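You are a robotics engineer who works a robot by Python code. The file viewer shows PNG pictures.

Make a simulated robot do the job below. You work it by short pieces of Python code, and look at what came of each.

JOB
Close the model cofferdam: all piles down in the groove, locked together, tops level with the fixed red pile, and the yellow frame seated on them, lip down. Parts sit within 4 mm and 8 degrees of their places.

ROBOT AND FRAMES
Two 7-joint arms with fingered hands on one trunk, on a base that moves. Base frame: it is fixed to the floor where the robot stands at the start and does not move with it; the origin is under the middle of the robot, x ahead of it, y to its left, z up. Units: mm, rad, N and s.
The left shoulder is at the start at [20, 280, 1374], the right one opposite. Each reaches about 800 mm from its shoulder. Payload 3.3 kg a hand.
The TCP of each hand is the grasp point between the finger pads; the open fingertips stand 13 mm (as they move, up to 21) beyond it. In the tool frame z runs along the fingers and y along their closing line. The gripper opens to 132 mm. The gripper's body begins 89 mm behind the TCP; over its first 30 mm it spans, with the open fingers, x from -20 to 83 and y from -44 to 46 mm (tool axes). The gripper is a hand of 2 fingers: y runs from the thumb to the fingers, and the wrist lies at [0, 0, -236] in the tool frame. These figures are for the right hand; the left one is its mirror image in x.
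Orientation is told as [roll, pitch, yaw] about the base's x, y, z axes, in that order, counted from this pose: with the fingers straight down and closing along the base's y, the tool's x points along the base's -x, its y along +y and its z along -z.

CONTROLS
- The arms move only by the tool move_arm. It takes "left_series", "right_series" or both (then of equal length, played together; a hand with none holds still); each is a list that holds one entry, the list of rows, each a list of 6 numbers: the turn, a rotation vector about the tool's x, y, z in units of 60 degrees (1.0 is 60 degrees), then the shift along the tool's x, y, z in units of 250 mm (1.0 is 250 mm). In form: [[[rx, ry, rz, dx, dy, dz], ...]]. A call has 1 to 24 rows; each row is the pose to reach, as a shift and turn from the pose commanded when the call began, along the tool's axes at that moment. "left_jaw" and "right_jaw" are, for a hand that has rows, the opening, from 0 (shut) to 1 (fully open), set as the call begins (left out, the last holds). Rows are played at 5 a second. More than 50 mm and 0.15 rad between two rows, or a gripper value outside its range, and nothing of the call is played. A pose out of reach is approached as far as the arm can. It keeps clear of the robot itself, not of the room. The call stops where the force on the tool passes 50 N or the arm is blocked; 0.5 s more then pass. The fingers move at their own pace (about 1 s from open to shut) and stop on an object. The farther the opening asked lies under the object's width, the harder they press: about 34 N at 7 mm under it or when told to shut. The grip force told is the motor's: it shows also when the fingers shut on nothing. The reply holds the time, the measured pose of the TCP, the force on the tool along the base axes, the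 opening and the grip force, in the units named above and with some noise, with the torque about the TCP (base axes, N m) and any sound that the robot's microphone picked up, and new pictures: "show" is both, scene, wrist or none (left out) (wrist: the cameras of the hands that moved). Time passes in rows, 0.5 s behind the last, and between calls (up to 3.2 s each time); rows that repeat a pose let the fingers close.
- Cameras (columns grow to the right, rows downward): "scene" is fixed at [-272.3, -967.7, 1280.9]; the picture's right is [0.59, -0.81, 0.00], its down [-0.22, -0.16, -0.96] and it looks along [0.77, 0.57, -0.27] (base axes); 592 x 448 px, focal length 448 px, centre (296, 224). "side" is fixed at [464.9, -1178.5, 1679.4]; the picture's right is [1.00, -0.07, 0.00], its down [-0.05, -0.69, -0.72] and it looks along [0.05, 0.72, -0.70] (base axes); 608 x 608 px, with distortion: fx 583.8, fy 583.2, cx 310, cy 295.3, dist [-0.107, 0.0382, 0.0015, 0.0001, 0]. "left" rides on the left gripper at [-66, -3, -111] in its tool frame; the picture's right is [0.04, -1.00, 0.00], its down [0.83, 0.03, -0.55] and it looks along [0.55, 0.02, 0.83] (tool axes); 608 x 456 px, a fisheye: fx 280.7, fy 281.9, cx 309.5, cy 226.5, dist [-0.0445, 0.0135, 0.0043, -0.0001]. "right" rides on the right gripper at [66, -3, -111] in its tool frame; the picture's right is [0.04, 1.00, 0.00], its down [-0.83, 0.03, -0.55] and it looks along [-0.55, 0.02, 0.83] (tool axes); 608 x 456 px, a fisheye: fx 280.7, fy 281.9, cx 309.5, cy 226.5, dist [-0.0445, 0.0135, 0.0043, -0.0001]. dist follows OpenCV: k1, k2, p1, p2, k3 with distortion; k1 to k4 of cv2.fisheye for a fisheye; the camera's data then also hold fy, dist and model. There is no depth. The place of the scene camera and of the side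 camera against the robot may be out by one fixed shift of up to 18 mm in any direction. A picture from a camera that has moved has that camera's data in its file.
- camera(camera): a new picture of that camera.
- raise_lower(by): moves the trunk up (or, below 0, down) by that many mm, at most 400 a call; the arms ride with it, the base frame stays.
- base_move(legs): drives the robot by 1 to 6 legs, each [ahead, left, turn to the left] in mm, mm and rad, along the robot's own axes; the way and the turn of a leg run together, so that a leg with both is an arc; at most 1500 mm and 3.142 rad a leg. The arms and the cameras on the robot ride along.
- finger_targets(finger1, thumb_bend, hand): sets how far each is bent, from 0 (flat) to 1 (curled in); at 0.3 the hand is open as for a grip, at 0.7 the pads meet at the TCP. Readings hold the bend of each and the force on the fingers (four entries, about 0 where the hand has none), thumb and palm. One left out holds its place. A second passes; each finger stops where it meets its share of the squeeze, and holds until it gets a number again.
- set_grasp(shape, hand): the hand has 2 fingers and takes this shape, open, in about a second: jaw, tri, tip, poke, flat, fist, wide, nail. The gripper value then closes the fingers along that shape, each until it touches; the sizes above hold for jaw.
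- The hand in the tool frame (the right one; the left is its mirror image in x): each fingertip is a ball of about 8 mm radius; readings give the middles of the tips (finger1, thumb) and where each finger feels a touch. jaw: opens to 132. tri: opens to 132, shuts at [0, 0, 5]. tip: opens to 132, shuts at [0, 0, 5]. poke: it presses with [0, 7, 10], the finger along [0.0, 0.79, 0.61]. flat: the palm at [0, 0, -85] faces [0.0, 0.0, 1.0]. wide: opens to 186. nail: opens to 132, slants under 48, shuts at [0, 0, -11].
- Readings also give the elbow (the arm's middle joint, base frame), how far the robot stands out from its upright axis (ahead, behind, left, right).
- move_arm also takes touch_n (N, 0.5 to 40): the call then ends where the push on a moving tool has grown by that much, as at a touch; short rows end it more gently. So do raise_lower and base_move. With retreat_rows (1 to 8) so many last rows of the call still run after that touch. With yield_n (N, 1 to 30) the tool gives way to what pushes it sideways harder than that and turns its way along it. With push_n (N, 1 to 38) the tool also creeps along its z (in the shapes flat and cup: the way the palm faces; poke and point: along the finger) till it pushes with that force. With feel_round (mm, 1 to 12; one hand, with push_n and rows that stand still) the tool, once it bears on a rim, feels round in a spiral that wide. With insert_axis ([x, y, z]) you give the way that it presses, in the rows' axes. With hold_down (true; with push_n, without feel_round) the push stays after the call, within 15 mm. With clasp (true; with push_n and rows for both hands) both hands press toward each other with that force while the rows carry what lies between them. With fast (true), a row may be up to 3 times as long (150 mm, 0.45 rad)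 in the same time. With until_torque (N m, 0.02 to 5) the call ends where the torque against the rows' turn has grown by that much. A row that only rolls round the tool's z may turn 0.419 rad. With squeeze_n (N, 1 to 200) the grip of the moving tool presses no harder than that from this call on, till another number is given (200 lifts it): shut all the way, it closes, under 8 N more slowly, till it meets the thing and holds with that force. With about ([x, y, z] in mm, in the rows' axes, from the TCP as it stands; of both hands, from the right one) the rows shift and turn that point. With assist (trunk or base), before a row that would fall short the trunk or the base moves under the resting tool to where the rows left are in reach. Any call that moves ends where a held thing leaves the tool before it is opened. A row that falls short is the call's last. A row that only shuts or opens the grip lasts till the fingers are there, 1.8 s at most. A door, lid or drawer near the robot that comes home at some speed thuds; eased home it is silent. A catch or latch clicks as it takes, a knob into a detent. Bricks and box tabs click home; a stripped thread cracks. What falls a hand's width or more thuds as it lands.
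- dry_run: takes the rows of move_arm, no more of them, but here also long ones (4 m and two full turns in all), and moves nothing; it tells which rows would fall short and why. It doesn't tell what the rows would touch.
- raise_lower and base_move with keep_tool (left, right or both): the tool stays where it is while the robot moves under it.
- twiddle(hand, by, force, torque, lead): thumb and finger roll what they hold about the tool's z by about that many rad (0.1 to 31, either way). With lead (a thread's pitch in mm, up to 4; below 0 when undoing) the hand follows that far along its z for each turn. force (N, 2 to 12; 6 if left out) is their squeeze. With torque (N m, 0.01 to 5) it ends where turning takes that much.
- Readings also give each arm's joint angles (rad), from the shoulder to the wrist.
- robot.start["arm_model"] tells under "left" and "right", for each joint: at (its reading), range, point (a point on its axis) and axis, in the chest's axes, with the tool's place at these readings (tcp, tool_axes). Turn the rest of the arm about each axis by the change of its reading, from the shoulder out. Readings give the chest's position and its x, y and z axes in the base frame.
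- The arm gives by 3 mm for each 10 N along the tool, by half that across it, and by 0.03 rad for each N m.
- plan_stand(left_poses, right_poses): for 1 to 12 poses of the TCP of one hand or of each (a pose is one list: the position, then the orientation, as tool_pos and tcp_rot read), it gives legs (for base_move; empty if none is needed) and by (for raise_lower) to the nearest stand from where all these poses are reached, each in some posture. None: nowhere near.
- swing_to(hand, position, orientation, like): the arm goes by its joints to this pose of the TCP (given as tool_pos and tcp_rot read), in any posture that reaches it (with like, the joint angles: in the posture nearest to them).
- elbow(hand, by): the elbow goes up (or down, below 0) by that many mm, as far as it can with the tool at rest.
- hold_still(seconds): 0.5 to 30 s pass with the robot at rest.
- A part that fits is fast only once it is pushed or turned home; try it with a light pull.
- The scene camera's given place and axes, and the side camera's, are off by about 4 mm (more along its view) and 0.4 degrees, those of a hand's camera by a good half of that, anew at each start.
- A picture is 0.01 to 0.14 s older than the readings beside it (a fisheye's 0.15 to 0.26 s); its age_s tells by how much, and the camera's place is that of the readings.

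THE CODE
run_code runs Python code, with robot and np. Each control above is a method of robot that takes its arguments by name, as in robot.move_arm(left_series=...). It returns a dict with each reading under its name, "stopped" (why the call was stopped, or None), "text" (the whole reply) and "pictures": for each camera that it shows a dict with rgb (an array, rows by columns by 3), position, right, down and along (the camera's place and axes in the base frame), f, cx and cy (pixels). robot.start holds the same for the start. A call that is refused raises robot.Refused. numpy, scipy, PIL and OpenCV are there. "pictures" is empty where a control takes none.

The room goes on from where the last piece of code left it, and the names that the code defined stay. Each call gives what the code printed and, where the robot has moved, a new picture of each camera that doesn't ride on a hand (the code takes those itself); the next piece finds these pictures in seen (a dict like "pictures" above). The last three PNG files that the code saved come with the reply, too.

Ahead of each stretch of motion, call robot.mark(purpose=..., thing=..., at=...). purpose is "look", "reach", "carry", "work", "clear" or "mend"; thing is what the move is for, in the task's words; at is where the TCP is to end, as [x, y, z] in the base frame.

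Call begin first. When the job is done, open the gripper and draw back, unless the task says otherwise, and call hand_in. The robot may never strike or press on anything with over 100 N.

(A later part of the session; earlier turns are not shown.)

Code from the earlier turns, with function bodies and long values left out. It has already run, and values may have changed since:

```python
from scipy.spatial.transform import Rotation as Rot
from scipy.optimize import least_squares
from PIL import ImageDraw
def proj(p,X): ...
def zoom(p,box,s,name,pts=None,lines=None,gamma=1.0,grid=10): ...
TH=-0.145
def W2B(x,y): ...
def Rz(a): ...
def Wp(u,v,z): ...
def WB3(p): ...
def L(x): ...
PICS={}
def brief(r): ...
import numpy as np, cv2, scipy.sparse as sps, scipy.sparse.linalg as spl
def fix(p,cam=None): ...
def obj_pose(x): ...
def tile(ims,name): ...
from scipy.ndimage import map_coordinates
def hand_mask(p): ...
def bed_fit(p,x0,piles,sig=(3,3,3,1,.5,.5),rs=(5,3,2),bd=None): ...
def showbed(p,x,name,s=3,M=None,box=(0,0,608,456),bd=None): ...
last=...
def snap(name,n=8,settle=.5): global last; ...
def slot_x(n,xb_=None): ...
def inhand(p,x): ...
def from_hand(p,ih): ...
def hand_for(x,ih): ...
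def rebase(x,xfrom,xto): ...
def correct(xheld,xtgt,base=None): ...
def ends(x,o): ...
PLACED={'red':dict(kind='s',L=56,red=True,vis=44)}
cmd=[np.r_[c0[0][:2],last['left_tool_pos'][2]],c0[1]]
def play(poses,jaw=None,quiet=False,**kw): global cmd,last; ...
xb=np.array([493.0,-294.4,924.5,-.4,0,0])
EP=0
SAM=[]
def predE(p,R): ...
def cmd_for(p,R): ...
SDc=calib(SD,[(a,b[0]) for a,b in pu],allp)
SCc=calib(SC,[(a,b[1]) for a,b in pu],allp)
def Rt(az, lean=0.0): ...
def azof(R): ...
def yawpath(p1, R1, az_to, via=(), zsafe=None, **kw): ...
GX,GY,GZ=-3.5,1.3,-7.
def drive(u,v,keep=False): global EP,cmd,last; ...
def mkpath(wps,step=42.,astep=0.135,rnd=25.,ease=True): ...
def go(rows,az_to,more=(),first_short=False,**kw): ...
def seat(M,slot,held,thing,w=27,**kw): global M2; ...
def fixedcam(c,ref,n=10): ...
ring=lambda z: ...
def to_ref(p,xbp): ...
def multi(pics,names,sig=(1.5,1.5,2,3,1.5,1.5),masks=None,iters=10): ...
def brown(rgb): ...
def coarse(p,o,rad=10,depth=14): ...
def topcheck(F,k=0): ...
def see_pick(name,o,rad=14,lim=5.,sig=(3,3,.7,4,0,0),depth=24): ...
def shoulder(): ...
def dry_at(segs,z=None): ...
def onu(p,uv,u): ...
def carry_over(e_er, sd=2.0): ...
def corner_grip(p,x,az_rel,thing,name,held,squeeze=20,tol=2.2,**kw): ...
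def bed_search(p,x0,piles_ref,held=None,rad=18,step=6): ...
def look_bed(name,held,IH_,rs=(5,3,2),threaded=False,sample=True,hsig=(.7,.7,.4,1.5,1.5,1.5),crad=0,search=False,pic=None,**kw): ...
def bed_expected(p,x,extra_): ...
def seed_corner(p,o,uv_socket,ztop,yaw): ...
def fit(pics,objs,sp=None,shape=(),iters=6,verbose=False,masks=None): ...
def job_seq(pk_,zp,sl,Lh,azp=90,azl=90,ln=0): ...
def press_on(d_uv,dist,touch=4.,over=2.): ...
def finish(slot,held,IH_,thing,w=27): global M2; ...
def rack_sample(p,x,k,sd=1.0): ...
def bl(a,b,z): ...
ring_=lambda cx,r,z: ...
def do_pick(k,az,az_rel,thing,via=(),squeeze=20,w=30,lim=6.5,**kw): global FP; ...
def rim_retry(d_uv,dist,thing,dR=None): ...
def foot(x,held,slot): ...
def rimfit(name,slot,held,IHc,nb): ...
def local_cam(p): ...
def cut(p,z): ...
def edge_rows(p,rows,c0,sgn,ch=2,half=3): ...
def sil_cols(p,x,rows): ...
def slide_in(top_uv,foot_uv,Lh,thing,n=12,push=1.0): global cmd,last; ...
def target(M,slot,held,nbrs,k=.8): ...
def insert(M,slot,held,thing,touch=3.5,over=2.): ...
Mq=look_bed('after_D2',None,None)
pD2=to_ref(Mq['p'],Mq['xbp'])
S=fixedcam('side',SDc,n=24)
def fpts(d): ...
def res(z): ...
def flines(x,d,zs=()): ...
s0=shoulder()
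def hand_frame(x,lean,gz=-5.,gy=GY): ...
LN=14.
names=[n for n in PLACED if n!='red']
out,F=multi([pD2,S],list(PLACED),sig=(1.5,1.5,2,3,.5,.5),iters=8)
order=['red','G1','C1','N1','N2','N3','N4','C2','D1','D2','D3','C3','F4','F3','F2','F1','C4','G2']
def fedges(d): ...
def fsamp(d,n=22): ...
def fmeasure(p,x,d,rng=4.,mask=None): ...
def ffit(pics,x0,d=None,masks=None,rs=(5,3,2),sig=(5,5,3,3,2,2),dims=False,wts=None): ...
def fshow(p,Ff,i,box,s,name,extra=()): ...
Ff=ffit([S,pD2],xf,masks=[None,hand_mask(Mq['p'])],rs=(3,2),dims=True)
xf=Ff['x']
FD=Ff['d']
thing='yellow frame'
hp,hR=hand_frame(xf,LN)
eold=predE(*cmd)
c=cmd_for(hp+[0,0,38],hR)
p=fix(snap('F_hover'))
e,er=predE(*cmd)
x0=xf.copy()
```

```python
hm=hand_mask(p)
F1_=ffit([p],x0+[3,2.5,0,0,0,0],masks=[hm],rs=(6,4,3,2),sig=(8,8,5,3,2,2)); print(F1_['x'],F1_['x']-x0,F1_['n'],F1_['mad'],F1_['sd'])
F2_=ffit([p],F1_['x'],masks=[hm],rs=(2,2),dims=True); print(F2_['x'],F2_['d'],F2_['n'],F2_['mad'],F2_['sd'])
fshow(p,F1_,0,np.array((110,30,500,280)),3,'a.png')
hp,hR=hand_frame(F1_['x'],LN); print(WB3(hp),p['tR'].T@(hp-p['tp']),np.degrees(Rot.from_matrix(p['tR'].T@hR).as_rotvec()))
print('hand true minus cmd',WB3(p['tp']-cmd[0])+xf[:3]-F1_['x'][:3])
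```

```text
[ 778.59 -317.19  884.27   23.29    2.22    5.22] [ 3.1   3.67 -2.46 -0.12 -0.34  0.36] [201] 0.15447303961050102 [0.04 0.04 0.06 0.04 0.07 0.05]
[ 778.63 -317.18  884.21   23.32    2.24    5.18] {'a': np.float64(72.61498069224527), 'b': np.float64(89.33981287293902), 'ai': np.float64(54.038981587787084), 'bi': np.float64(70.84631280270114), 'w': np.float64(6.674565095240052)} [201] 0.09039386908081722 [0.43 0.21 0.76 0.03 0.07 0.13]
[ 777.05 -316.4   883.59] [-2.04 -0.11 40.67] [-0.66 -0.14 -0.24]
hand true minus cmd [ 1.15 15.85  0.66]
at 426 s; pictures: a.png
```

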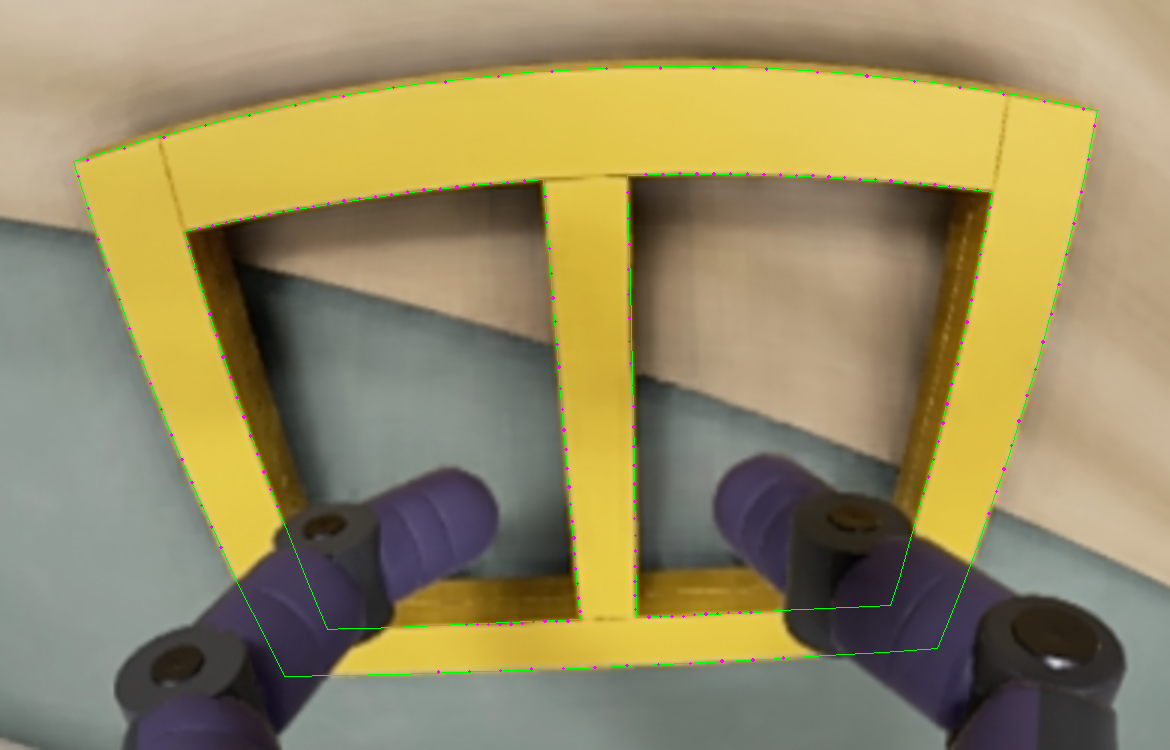

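```python
FD=F2_['d']
def hand_frame(x,lean,gz=-5.2,gy=GY):
    t,R=obj_pose(x); R0f=Rz(np.radians(x[3])+TH); Rh=R@R0f.T@Rt(x[3]+180,lean)
    return t+R@np.array([0,0,gz])-Rh@np.array([GX,gy,4.4]),Rh
x1=F2_['x']; hp,hR=hand_frame(x1,LN); c=(cmd[0]+hp-p['tp'],hR@p['tR'].T@cmd[1]); d=c[0]-cmd[0]; print(WB3(d))
robot.mark(purpose='reach',thing=thing,at=L(c[0]))
r=play([(cmd[0]+np.r_[d[:2]*a,d[2]*b],c[1]) for a,b in ((.5,.15),(.85,.42),(1,.68),(1,.86),(1,.96),(1,1))],quiet=True); print(brief(r))
q=fix(snap('F_low')); x0=x1.copy(); x0[:3]+=WB3(q['tp']-hp)
F3_=ffit([q],x0,masks=[hand_mask(q)],rs=(3,2)); hp,hR=hand_frame(F3_['x'],LN); d=q['tR'].T@(hp-q['tp']); print(F3_['x'],F3_['n'],F3_['mad'],'to go',d)
if np.abs(d).max()<2.2 and abs(last['left_mean force'][2])<1.5:
    r=play([tuple(cmd)]*4,jaw=0,squeeze_n=28); print(r['left_fingertips'],r['left_touch'],r['left_finger forces'])
    q=fix(snap('F_grip',settle=0)); F4_=ffit([q],F3_['x'],masks=[hand_mask(q)],rs=(3,2)); IHf=inhand(q,F4_['x']); print(F4_['x'],F4_['n'],F4_['mad'],IHf[0])
    fshow(q,F4_,0,np.array((60,20,560,320)),2.4,'a.png')
else: fshow(q,F3_,0,np.array((60,20,560,320)),2.4,'a.png')
```

```text
[  6.29   5.   -40.06]
t=427.2 uvz=[ 781.23 -315.83  884.4 ] az=-156.88 tilt=[6.86 5.42] F=[-0.8  0.8  0. ] w=34.9 g=0.0 q=[ 0.11  1.67 -1.26  0.98 -0.58  0.48  1.65] stop=None
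[F_low] hand [ 780.24 -314.74  884.11] az -156.86 tilt [7.08 5.48] -cmd [ 1.96 10.91 -0.42] read-cam [ 0.9  -1.11  0.19] F [-0.5  0.3  0.5] w 34.9
[ 779.27 -316.2   884.38   23.43    2.37    5.17] [208] 0.13039217606774867 to go [ 0.84 -0.34  0.12]
t=429.6 uvz=[ 781.23 -315.83  884.  ] az=-156.88 tilt=[6.86 5.42] F=[ 0.2 -0.3 -0.6] w=11.6 g=28.5 q=[ 0.11  1.67 -1.26  0.98 -0.58  0.48  1.65] stop=None 
[[0.0, 12.8, 4.2], [0.2, -10.0, 3.0]] [[-0.3, 9.4, 3.5], [-0.5, -5.3, 4.1]] [25.0, 0.1, 0.1, 0.1, 25.0, 0.0]
[F_grip] hand [ 780.36 -314.75  883.82] az -156.86 tilt [7.09 5.47] -cmd [ 2.08 10.9  -0.72] read-cam [ 0.88 -1.08  0.18] F [ 0.2 -0.3 -0.6] w 11.6
[ 779.55 -316.98  885.03   23.57    2.78    5.15] [190] 0.1100853395069934 [-1.41  1.68 -1.51]
at 430 s; pictures: scene, side, a.png
```

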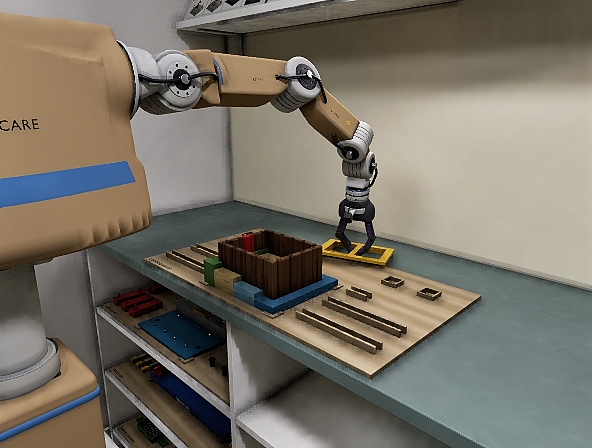

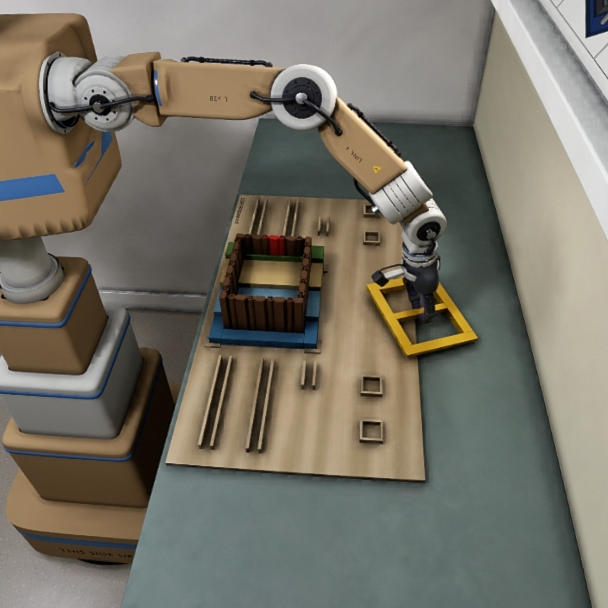

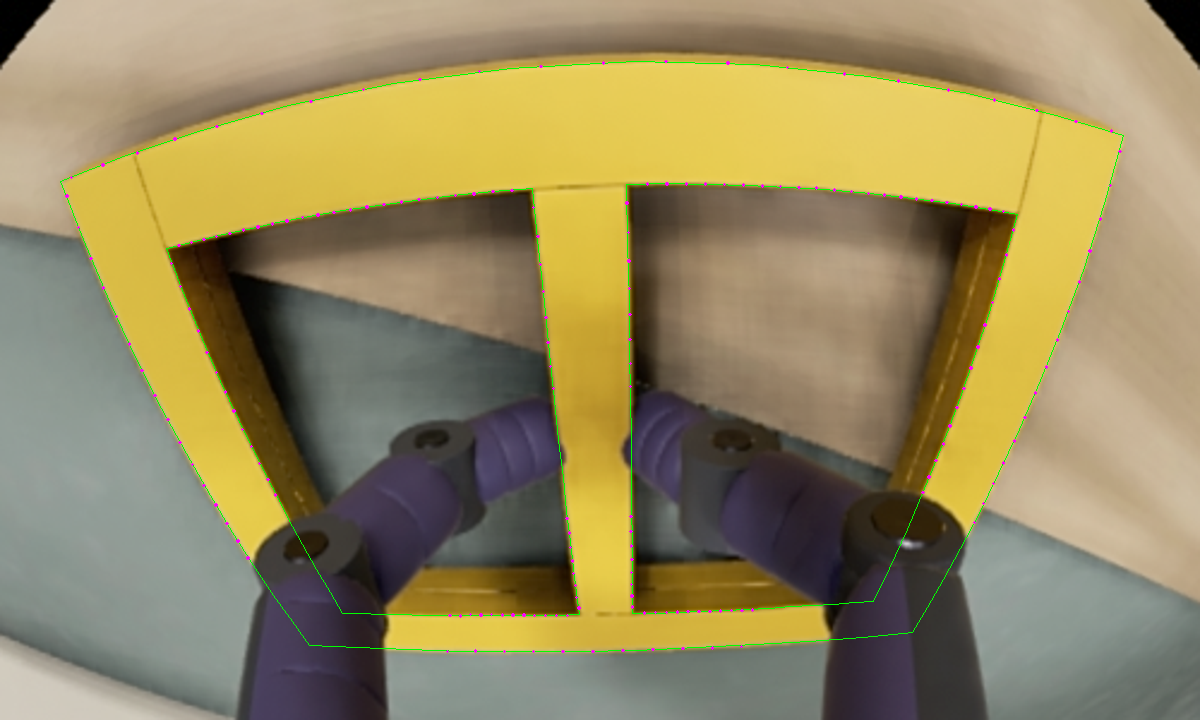

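```python
e_true=PICS['F_low']['tp']-PICS['F_low']['cmd'][0]+Wp(*(xf[:3]-F3_['x'][:3])); er=Rot.from_matrix(PICS['F_low']['tR']@PICS['F_low']['cmd'][1].T).as_rotvec()
SAM[-1]['sd']=30; carry_over((e_true,er),sd=.7)
XT=np.r_[xb[:2],966.2+6.,xb[3],0,0]
robot.mark(purpose='carry',thing=thing,at=L(hand_for(XT,IHf)[0]))
c=cmd_for(*hand_for(np.array([745,-300,1010,xb[3],0,0]),IHf)); c0=cmd[0].copy()
rows=[(c0+[0,0,4],cmd[1]),(c0+[0,0,13],cmd[1])]; sv=[x.copy() for x in cmd]; cmd[0]=c0+[0,0,13]
rows+=mkpath([(c0+[0,0,40],cmd[1]),c],step=22,astep=.07,rnd=25); cmd[0]=sv[0]
go(rows,180)
q=fix(snap('F_up')); F5_=ffit([q],from_hand(q,IHf),masks=[hand_mask(q)],rs=(6,4,2)); IH2=inhand(q,F5_['x']); print(F5_['x'],F5_['n'],F5_['mad'],IH2[0],np.degrees(Rot.from_matrix(IHf[1].T@IH2[1]).as_rotvec()),last['left_mean force'])
fshow(q,F5_,0,np.array((60,20,560,320)),2.4,'a.png')
C=fixedcam('scene',SCc,n=24); cc=proj(C,Wp(745,-300,1005))[0].astype(int); zoom(C,(cc[0]-45,cc[1]-20,cc[0]+45,cc[1]+22),14,'b.png',gamma=.7)
```

```text
t=432.2 uvz=[ 746.98 -302.74 1006.5 ] az=179.74 tilt=[13.28 -0.29] F=[-0.3  0.4 -2.4] w=11.6 g=28.7 q=[ 0.24  2.2  -1.51  1.63 -0.29  0.33  1.44] stop=None 
[F_up] hand [ 748.05 -301.01 1006.9 ] az 179.82 tilt [13.44 -0.5 ] -cmd [ 2.43 10.48 -0.97] read-cam [-0.97 -1.72 -0.3 ] F [-0.8 -0.6 -2.3] w 11.6
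[ 746.38 -302.84 1007.96   -0.02    0.95    0.64] [190] 0.1672845813491616 [-1.37  1.85 -1.4 ] [0.85 0.34 0.25] [0.22, -0.21, -1.72]
at 433 s; pictures: scene, side, a.png, b.png
```

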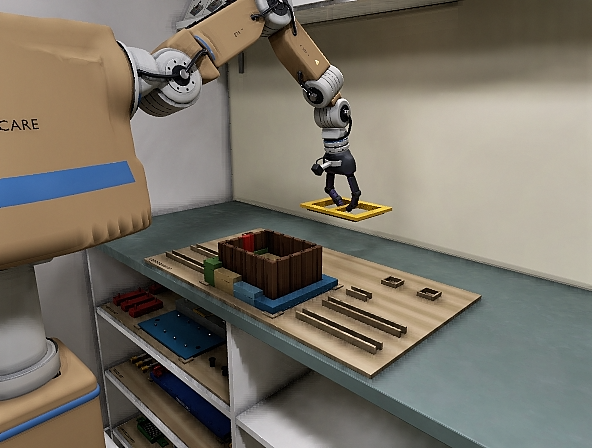

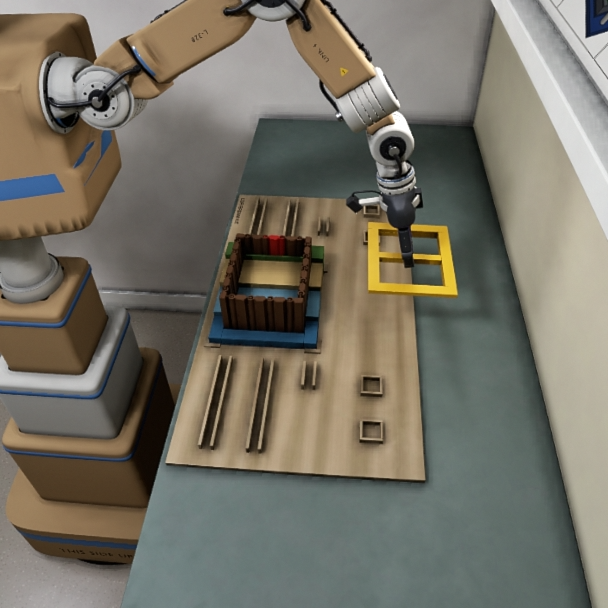

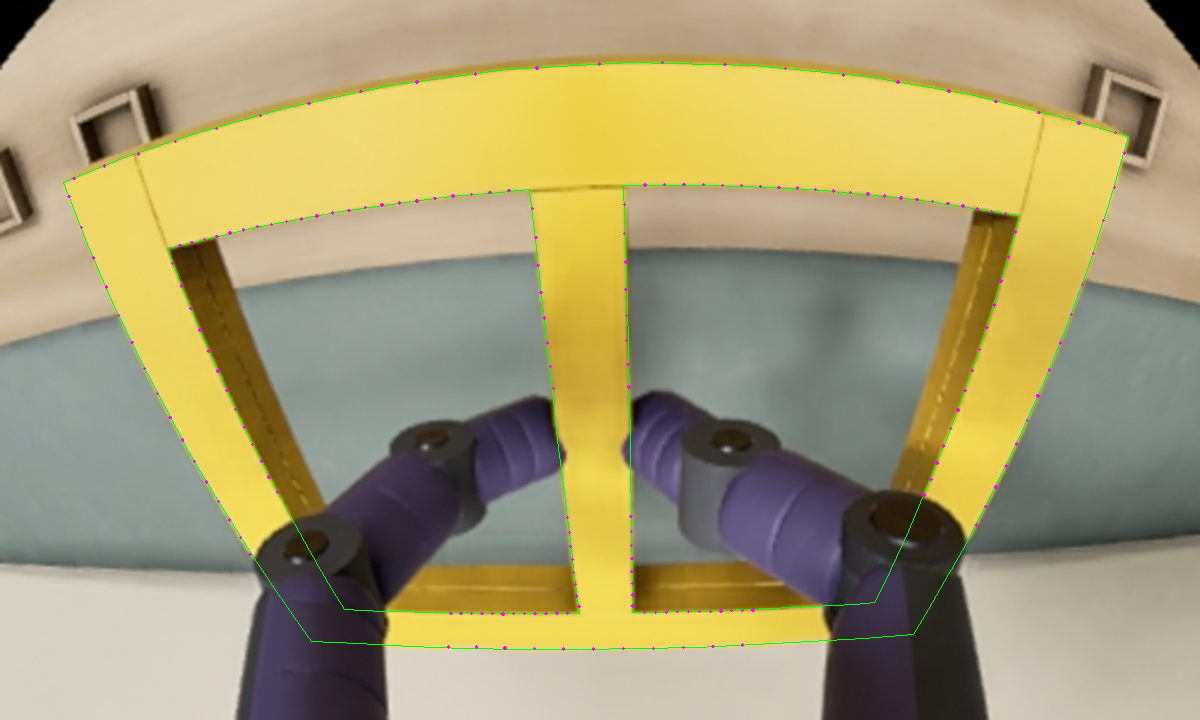

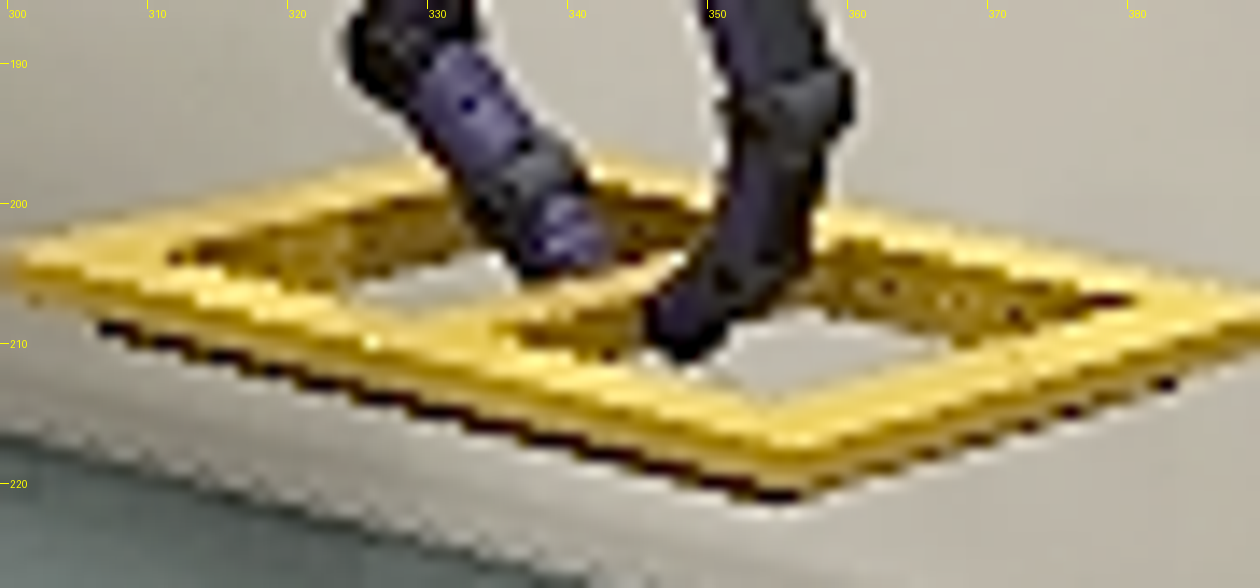

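```python
IHf=IH2
robot.mark(purpose='carry',thing=thing,at=L(hand_for(XT,IHf)[0]))
eold=predE(*cmd); drive(103-281,-285+17); carry_over(eold,sd=4.)
c=cmd_for(*hand_for(XT+[0,0,22,0,0,0],IHf))
go(mkpath([(np.r_[c[0][:2]*.8+cmd[0][:2]*.2,cmd[0][2]],c[1]),c],step=25,rnd=15),180,more=[(c[0]-[0,0,25],c[1])])
def look_frame(name,x_guess=None,search=False):
    q=fix(snap(name)); Fh=ffit([q],from_hand(q,IHf),masks=[hand_mask(q)],rs=(5,3,2))
    S=fixedcam('side',SDc,n=16); C=fixedcam('scene',SCc,n=16)
    e,er=predE(*cmd); xg=Fh['x'].copy(); xg[:3]-=WB3(q['tp']-(cmd[0]+e))
    print('  hand cam',Fh['x'],Fh['n'],'%.2f'%Fh['mad'],'guess in ref',xg,last['left_mean force'])
    return q,Fh,S,C,xg
q,Fh,S,C,xg=look_frame('F_h0')
zoom(q,(0,0,608,456),2,'a.png',gamma=.8,lines=flines(Fh['x'],FD),grid=0)
tile([zoom(S,(200,200,340,350),5,'b.png',gamma=.8,lines=flines(xg,FD),grid=0),zoom(C,(200,190,350,320),5.5,'b.png',gamma=.8,lines=flines(xg,FD),grid=0)],'b.png')
```

```text
base [-178.13 -266.74 1294.4   -89.84] t=434.8 uvz=[ 583.45 -305.4  1008.6 ] az=179.62 tilt=[13.56 -0.26] F=[-1.1  0.5 -1.5] w=11.6 g=28.2 q=[ 0.24  2.21 -1.5   1.64 -0.29  0.31  1.44] stop=None [] read-cmd [5.21 6.3  0.73]
t=436.2 uvz=[ 495.31 -294.93  992.2 ] az=179.74 tilt=[13.72 -0.98] F=[ 0.4  0.  -1.6] w=10.7 g=28.2 q=[ 0.3   2.32 -1.58  2.05 -0.26  0.02  1.48] stop=None 
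[F_h0] hand [ 494.88 -293.72  991.77] az 179.60 tilt [13.77 -1.07] -cmd [ 2.44  7.05 -0.95] read-cam [ 0.61 -1.68  0.53] F [ 0.5  0.4 -0.5] w 10.7
  hand cam [ 493.37 -295.56  992.61   -0.53   -0.25    0.31] [190] 0.14 guess in ref [ 493.18 -294.46  993.96   -0.53   -0.25    0.31] [-0.12, 0.03, -1.65]
at 437 s; pictures: scene, side, a.png, b.png
```

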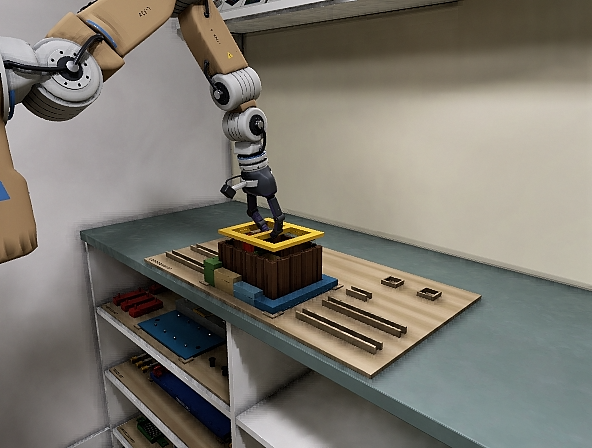

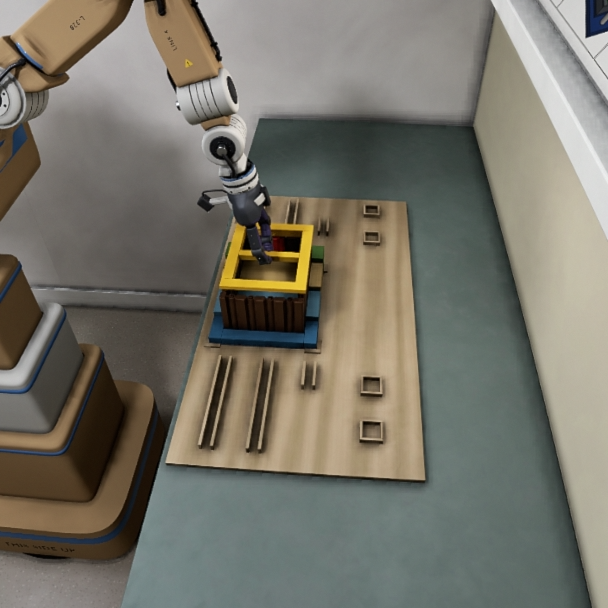

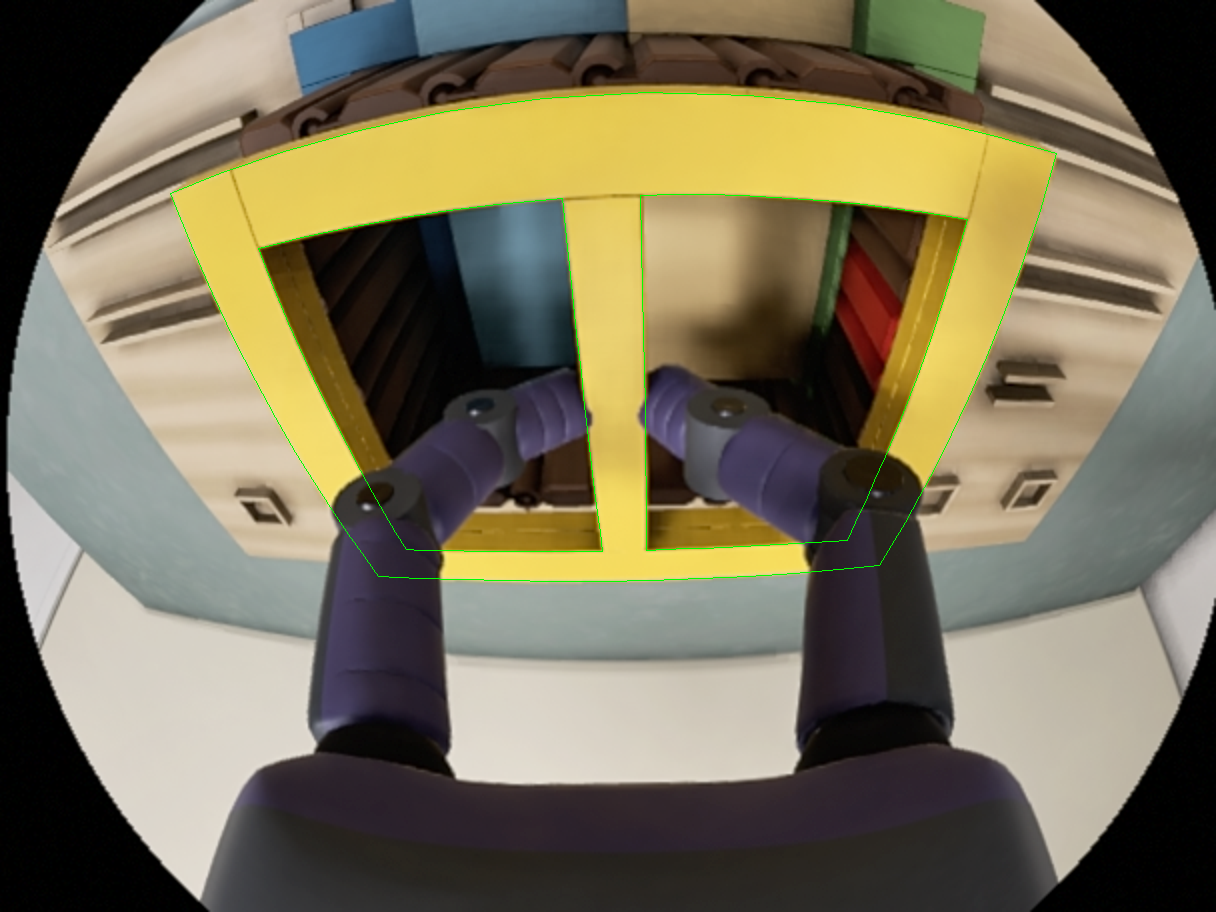

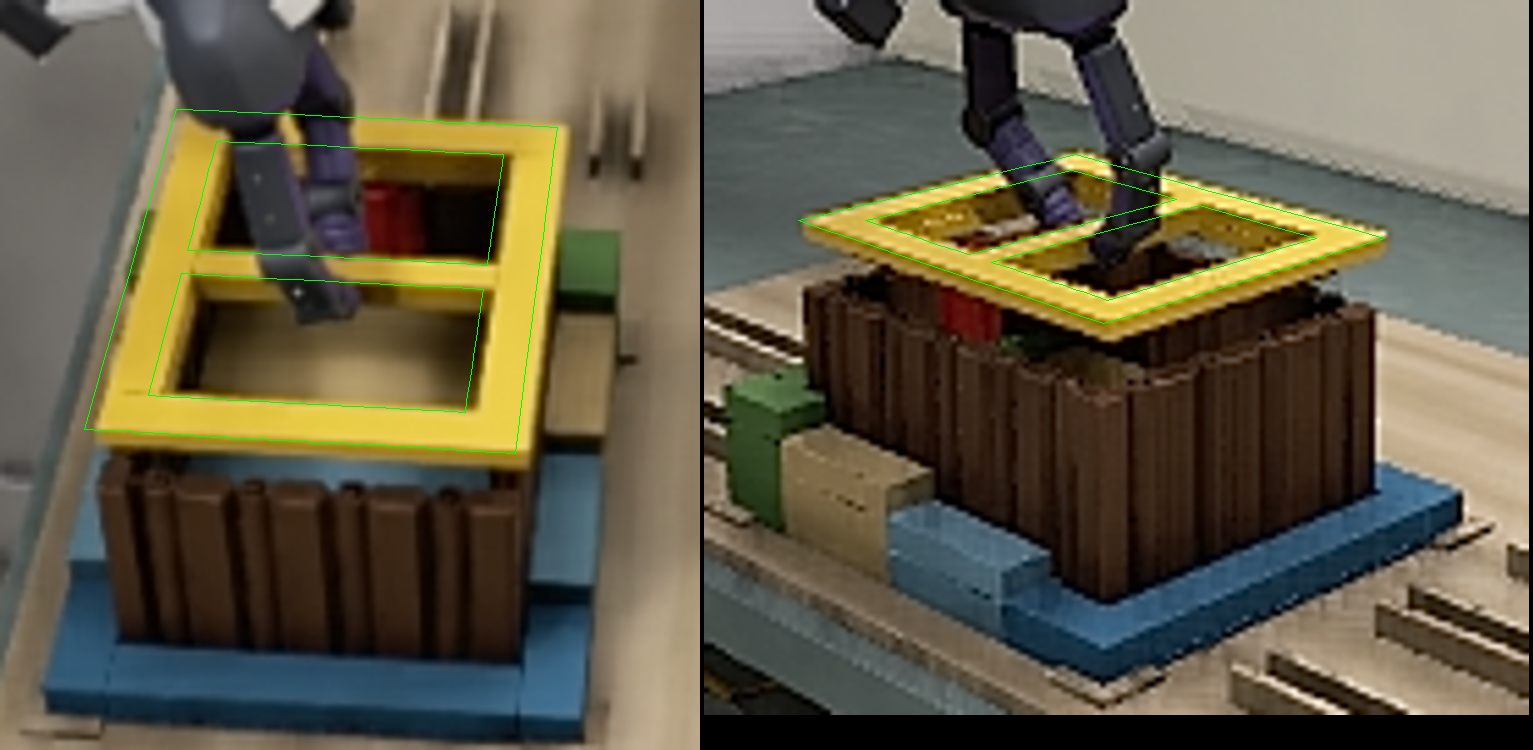

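```python
_hm0=globals().get('_hm0',hand_mask); FM=[None]
def hand_mask(p):
    m=_hm0(p); return m if FM[0] is None or FM[0].shape!=m.shape else (m|FM[0])
def frame_mask(p,x,dil=4):
    t,R=obj_pose(x); m=np.zeros(p['rgb'].shape[:2],np.uint8); a,b,ai,bi,w=[FD[k] for k in ('a','b','ai','bi','w')]
    def box(x0,x1,y0,y1,z0):
        for xa,xb_ in zip(np.linspace(x0,x1,9)[:-1],np.linspace(x0,x1,9)[1:]):
            for ya,yb in zip(np.linspace(y0,y1,9)[:-1],np.linspace(y0,y1,9)[1:]):
                uv=proj(p,np.array([[X,Y,Z] for X in (xa,xb_) for Y in (ya,yb) for Z in (0,z0)])@R.T+t); cv2.fillConvexPoly(m,cv2.convexHull(uv.round().astype(np.int32)),1)
    for s in (-1,1): box(s*ai,s*a,-b,b,-7); box(-a,a,s*bi,s*b,-7); box(s*ai,s*(ai+6),-bi,bi,-16); box(-ai,ai,s*bi,s*(bi+6),-16)
    box(-ai,ai,-w,w,-13)
    return cv2.dilate(m,np.ones((2*dil+1,2*dil+1),np.uint8))>0
def dark_mask(p):
    I=p['rgb'].astype(float); return cv2.dilate(((I[...,2]>I[...,0]*.93)&(I.max(2)<150)&(I[...,1]<I[...,2]*1.05)&(I[...,1]<I[...,0]*1.12)).astype(np.uint8),np.ones((3,3),np.uint8))>0
def measure_frame(q,Fh,S,C,xg):
    FM[0]=None
    Fs=ffit([S,C],xg,masks=[dark_mask(S),dark_mask(C)],rs=(6,5,3,2),sig=(5,5,3,2,1,1),wts=[1,.6]); print('  fixed cams',Fs['x'],Fs['n'],'%.2f'%Fs['mad'],Fs['sd'])
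    FM[0]=frame_mask(q,Fh['x']); x0=xb.copy(); x0[:3]+=Fh['x'][:3]-Fs['x'][:3]
    pl=[dict(o,x=rebase(o['x'],xb,x0)) for o in PLACED.values()]
    B_=bed_fit(q,x0,pl,sig=(3,3,3,1,.5,.5),rs=(4,3,2)); FM[0]=None
    xr=rebase(Fh['x'],B_['x'],xb); print('  hand cam  ',xr,B_['n'],'%.2f'%B_['mad'],B_['sd'][:3])
    return Fs,B_,xr
xg[0]+=4
Fs,B_,xr=measure_frame(q,Fh,S,C,xg); print(XT)
tile([fshow(S,Fs,0,np.array((205,210,335,320)),6,'b.png'),fshow(C,Fs,1,np.array((210,205,335,275)),6,'b.png')],'b.png'); showbed(q,B_['x'],'a.png',2,B_['M'],box=(60,0,560,300))
cen=np.mean([PLACED[n]['x'][:2]-slot_x(n)[:2] for n in PLACED],0); print('ring offset',cen)
```

```text
fixed cams [ 497.14 -293.6   993.84   -0.47   -0.35    0.15] [211, 169] 0.09 [0.08 0.22 0.15 0.09 0.07 0.12]
  hand cam   [ 497.53 -293.6   993.19   -0.55   -0.16    0.2 ] 39 0.08 [0.7  0.36 0.72]
[ 493.  -294.4  972.2   -0.4    0.     0. ]
ring offset [-0.1  -0.05]
at 437 s; pictures: b.png, a.png
```

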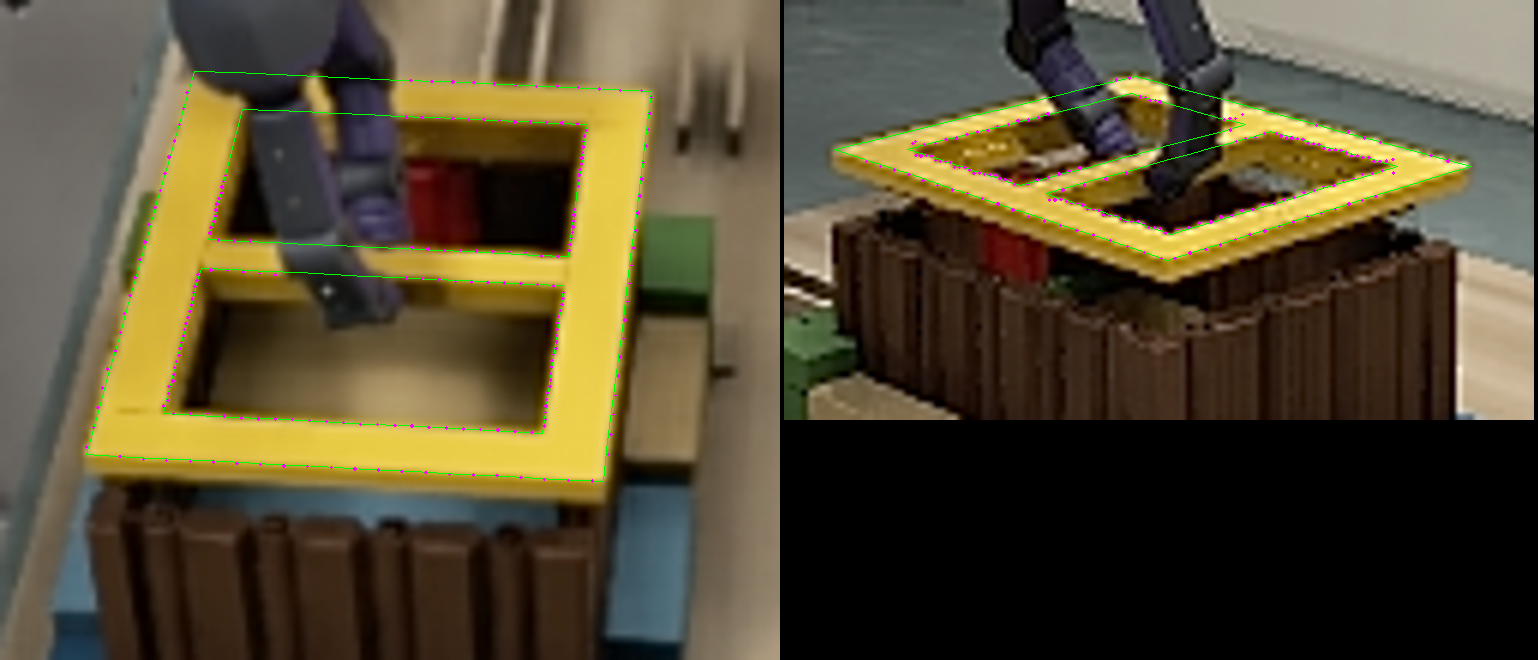

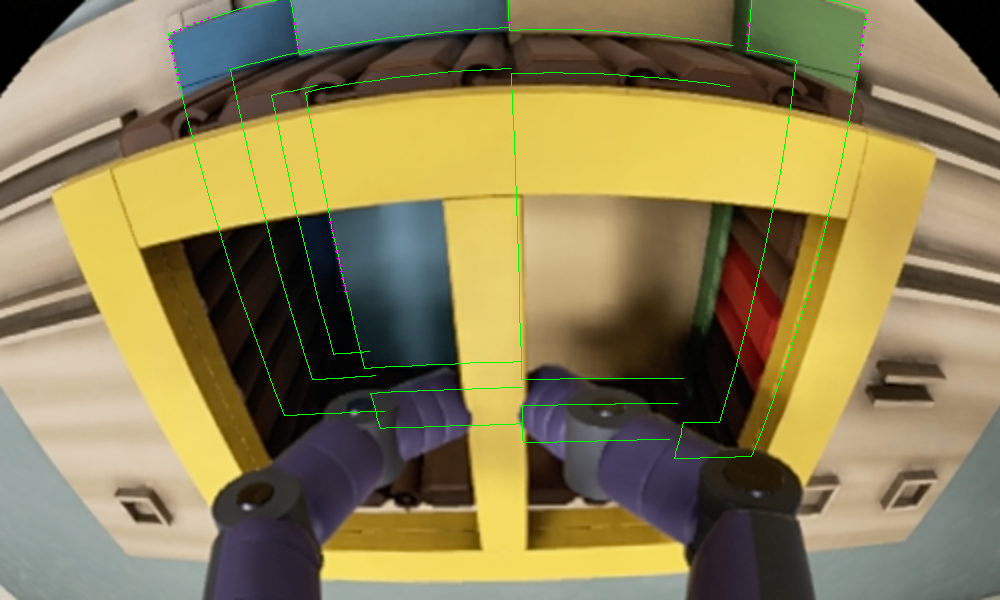

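```python
xm=Fs['x']*.65+xr*.35
c=correct(xm,XT+[0,0,13,0,0,0]); d=c[0]-cmd[0]
play([(cmd[0]+np.r_[d[:2]*a,d[2]*b],c[1]) for a,b in ((.6,.3),(1,.7),(1,1))],quiet=True)
SAM[-1]['sd']=30; SAM.append(dict(ep=EP,p=q['cmd'][0],R=q['cmd'][1],e=q['tp']-q['cmd'][0]+Wp(*(xm[:3]-Fh['x'][:3])),er=predE(*cmd)[1],sd=.5))
q,Fh,S,C,xg=look_frame('F_h1'); Fs,B_,xr=measure_frame(q,Fh,S,C,xg); xm=Fs['x']*.65+xr*.35; print(xm-XT)
tile([fshow(S,Fs,0,np.array((205,210,335,320)),6,'b.png'),fshow(C,Fs,1,np.array((210,205,335,275)),6,'b.png')],'b.png')
```

```text
[F_h1] hand [ 491.04 -294.08  984.18] az 179.71 tilt [13.83 -1.02] -cmd [ 2.86  7.5  -0.08] read-cam [ 0.05 -1.67  1.32] F [ 0.1 -0.4 -2. ] w 10.7
  hand cam [ 489.54 -295.92  985.     -0.42   -0.24    0.22] [190] 0.12 guess in ref [ 493.   -294.48  985.15   -0.42   -0.24    0.22] [-0.16, -0.16, -1.2]
  fixed cams [ 492.98 -294.12  985.86   -0.52   -0.38    0.24] [201, 166] 0.11 [0.08 0.23 0.15 0.1  0.08 0.12]
  hand cam   [ 492.71 -294.06  985.68   -0.46   -0.22    0.05] 56 0.11 [0.19 0.23 0.46]
[-0.11  0.3  13.59 -0.1  -0.33  0.18]
at 438 s; pictures: scene, side, b.png
```

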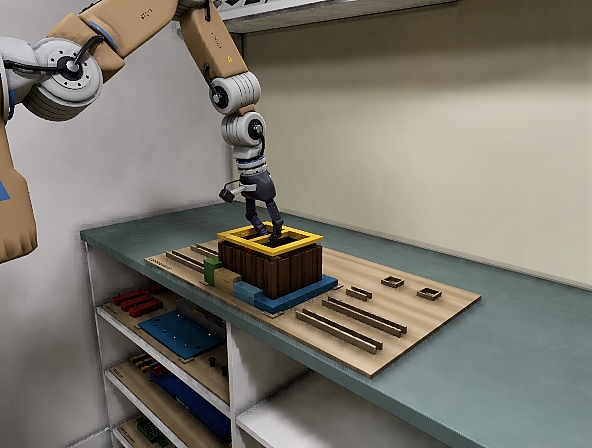

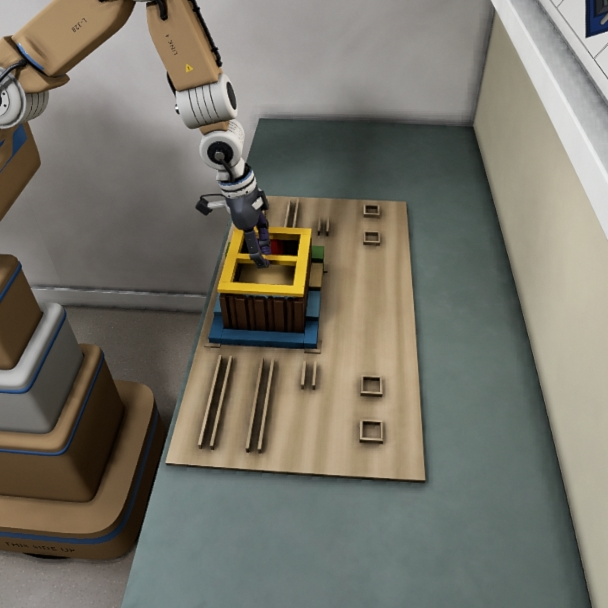

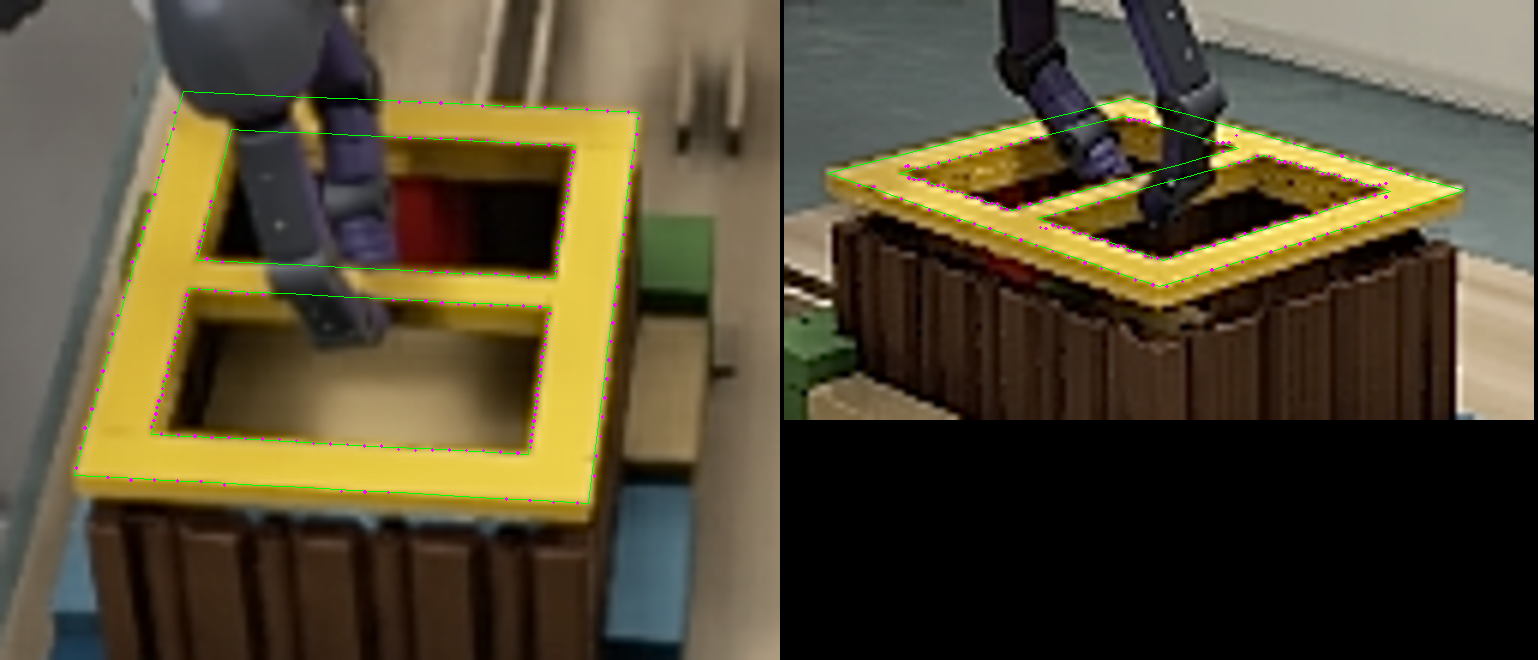

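```python
c=correct(xm,XT+[0,0,13.6,0,0,0]); robot.mark(purpose='carry',thing=thing,at=L(c[0]-[0,0,13.6]))
r=play([(c[0]-[0,0,d],c[1]) for d in (.6,2,3.5,5,7,9,11,12.5,13.7,14.8,15.8,16.8)],touch_n=6.,quiet=True); print('went',c[0][2]-cmd[0][2],r['left_contact_force'],(r['stopped'] or 'no touch')[:20])
q,Fh,S,C,xg=look_frame('F_in'); Fs,B_,xr=measure_frame(q,Fh,S,C,xg); xm=Fs['x']*.65+xr*.35; print(xm-XT)
tile([zoom(S,(205,210,335,340),6,'b.png',gamma=.7,grid=0),zoom(C,(210,205,335,300),7,'b.png',gamma=.7,grid=0)],'b.png'); zoom(q,(60,0,560,300),2.4,'a.png',gamma=.7,grid=0)
```

```text
t=440.9 uvz=[ 491.04 -295.45  972.6 ] az=179.56 tilt=[13.84 -0.68] F=[ 0.3 -0.2 -0.3] w=9.2 g=28.3 q=[ 0.31  2.26 -1.6   2.04 -0.26 -0.04  1.48] stop=stopped in row 11 (left hand): the force on the tool changed by as much as was a 
went 11.606411857997614 [0.3, -0.2, -0.3] stopped in row 11 (l
[F_in] hand [ 490.87 -294.74  972.11] az 179.67 tilt [14.05 -0.72] -cmd [ 2.56  7.13 -0.49] read-cam [ 0.18 -0.7   0.49] F [-0.2  0.2  0.5] w 9.2
  hand cam [ 489.15 -296.23  973.35    0.87    0.25    0.17] [187] 0.14 guess in ref [ 492.91 -294.41  973.92    0.87    0.25    0.17] [-0.36, 0.06, -0.75]
  fixed cams [ 492.8  -294.46  973.96    0.77    0.25    0.08] [206, 171] 0.10 [0.08 0.23 0.16 0.09 0.08 0.13]
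  hand cam   [ 492.56 -294.56  973.82    0.76    0.3    -0.04] 58 0.09 [0.18 0.2  0.4 ]
[-0.29 -0.09  1.71  1.16  0.27  0.04]
at 441 s; pictures: scene, side, b.png, a.png
```

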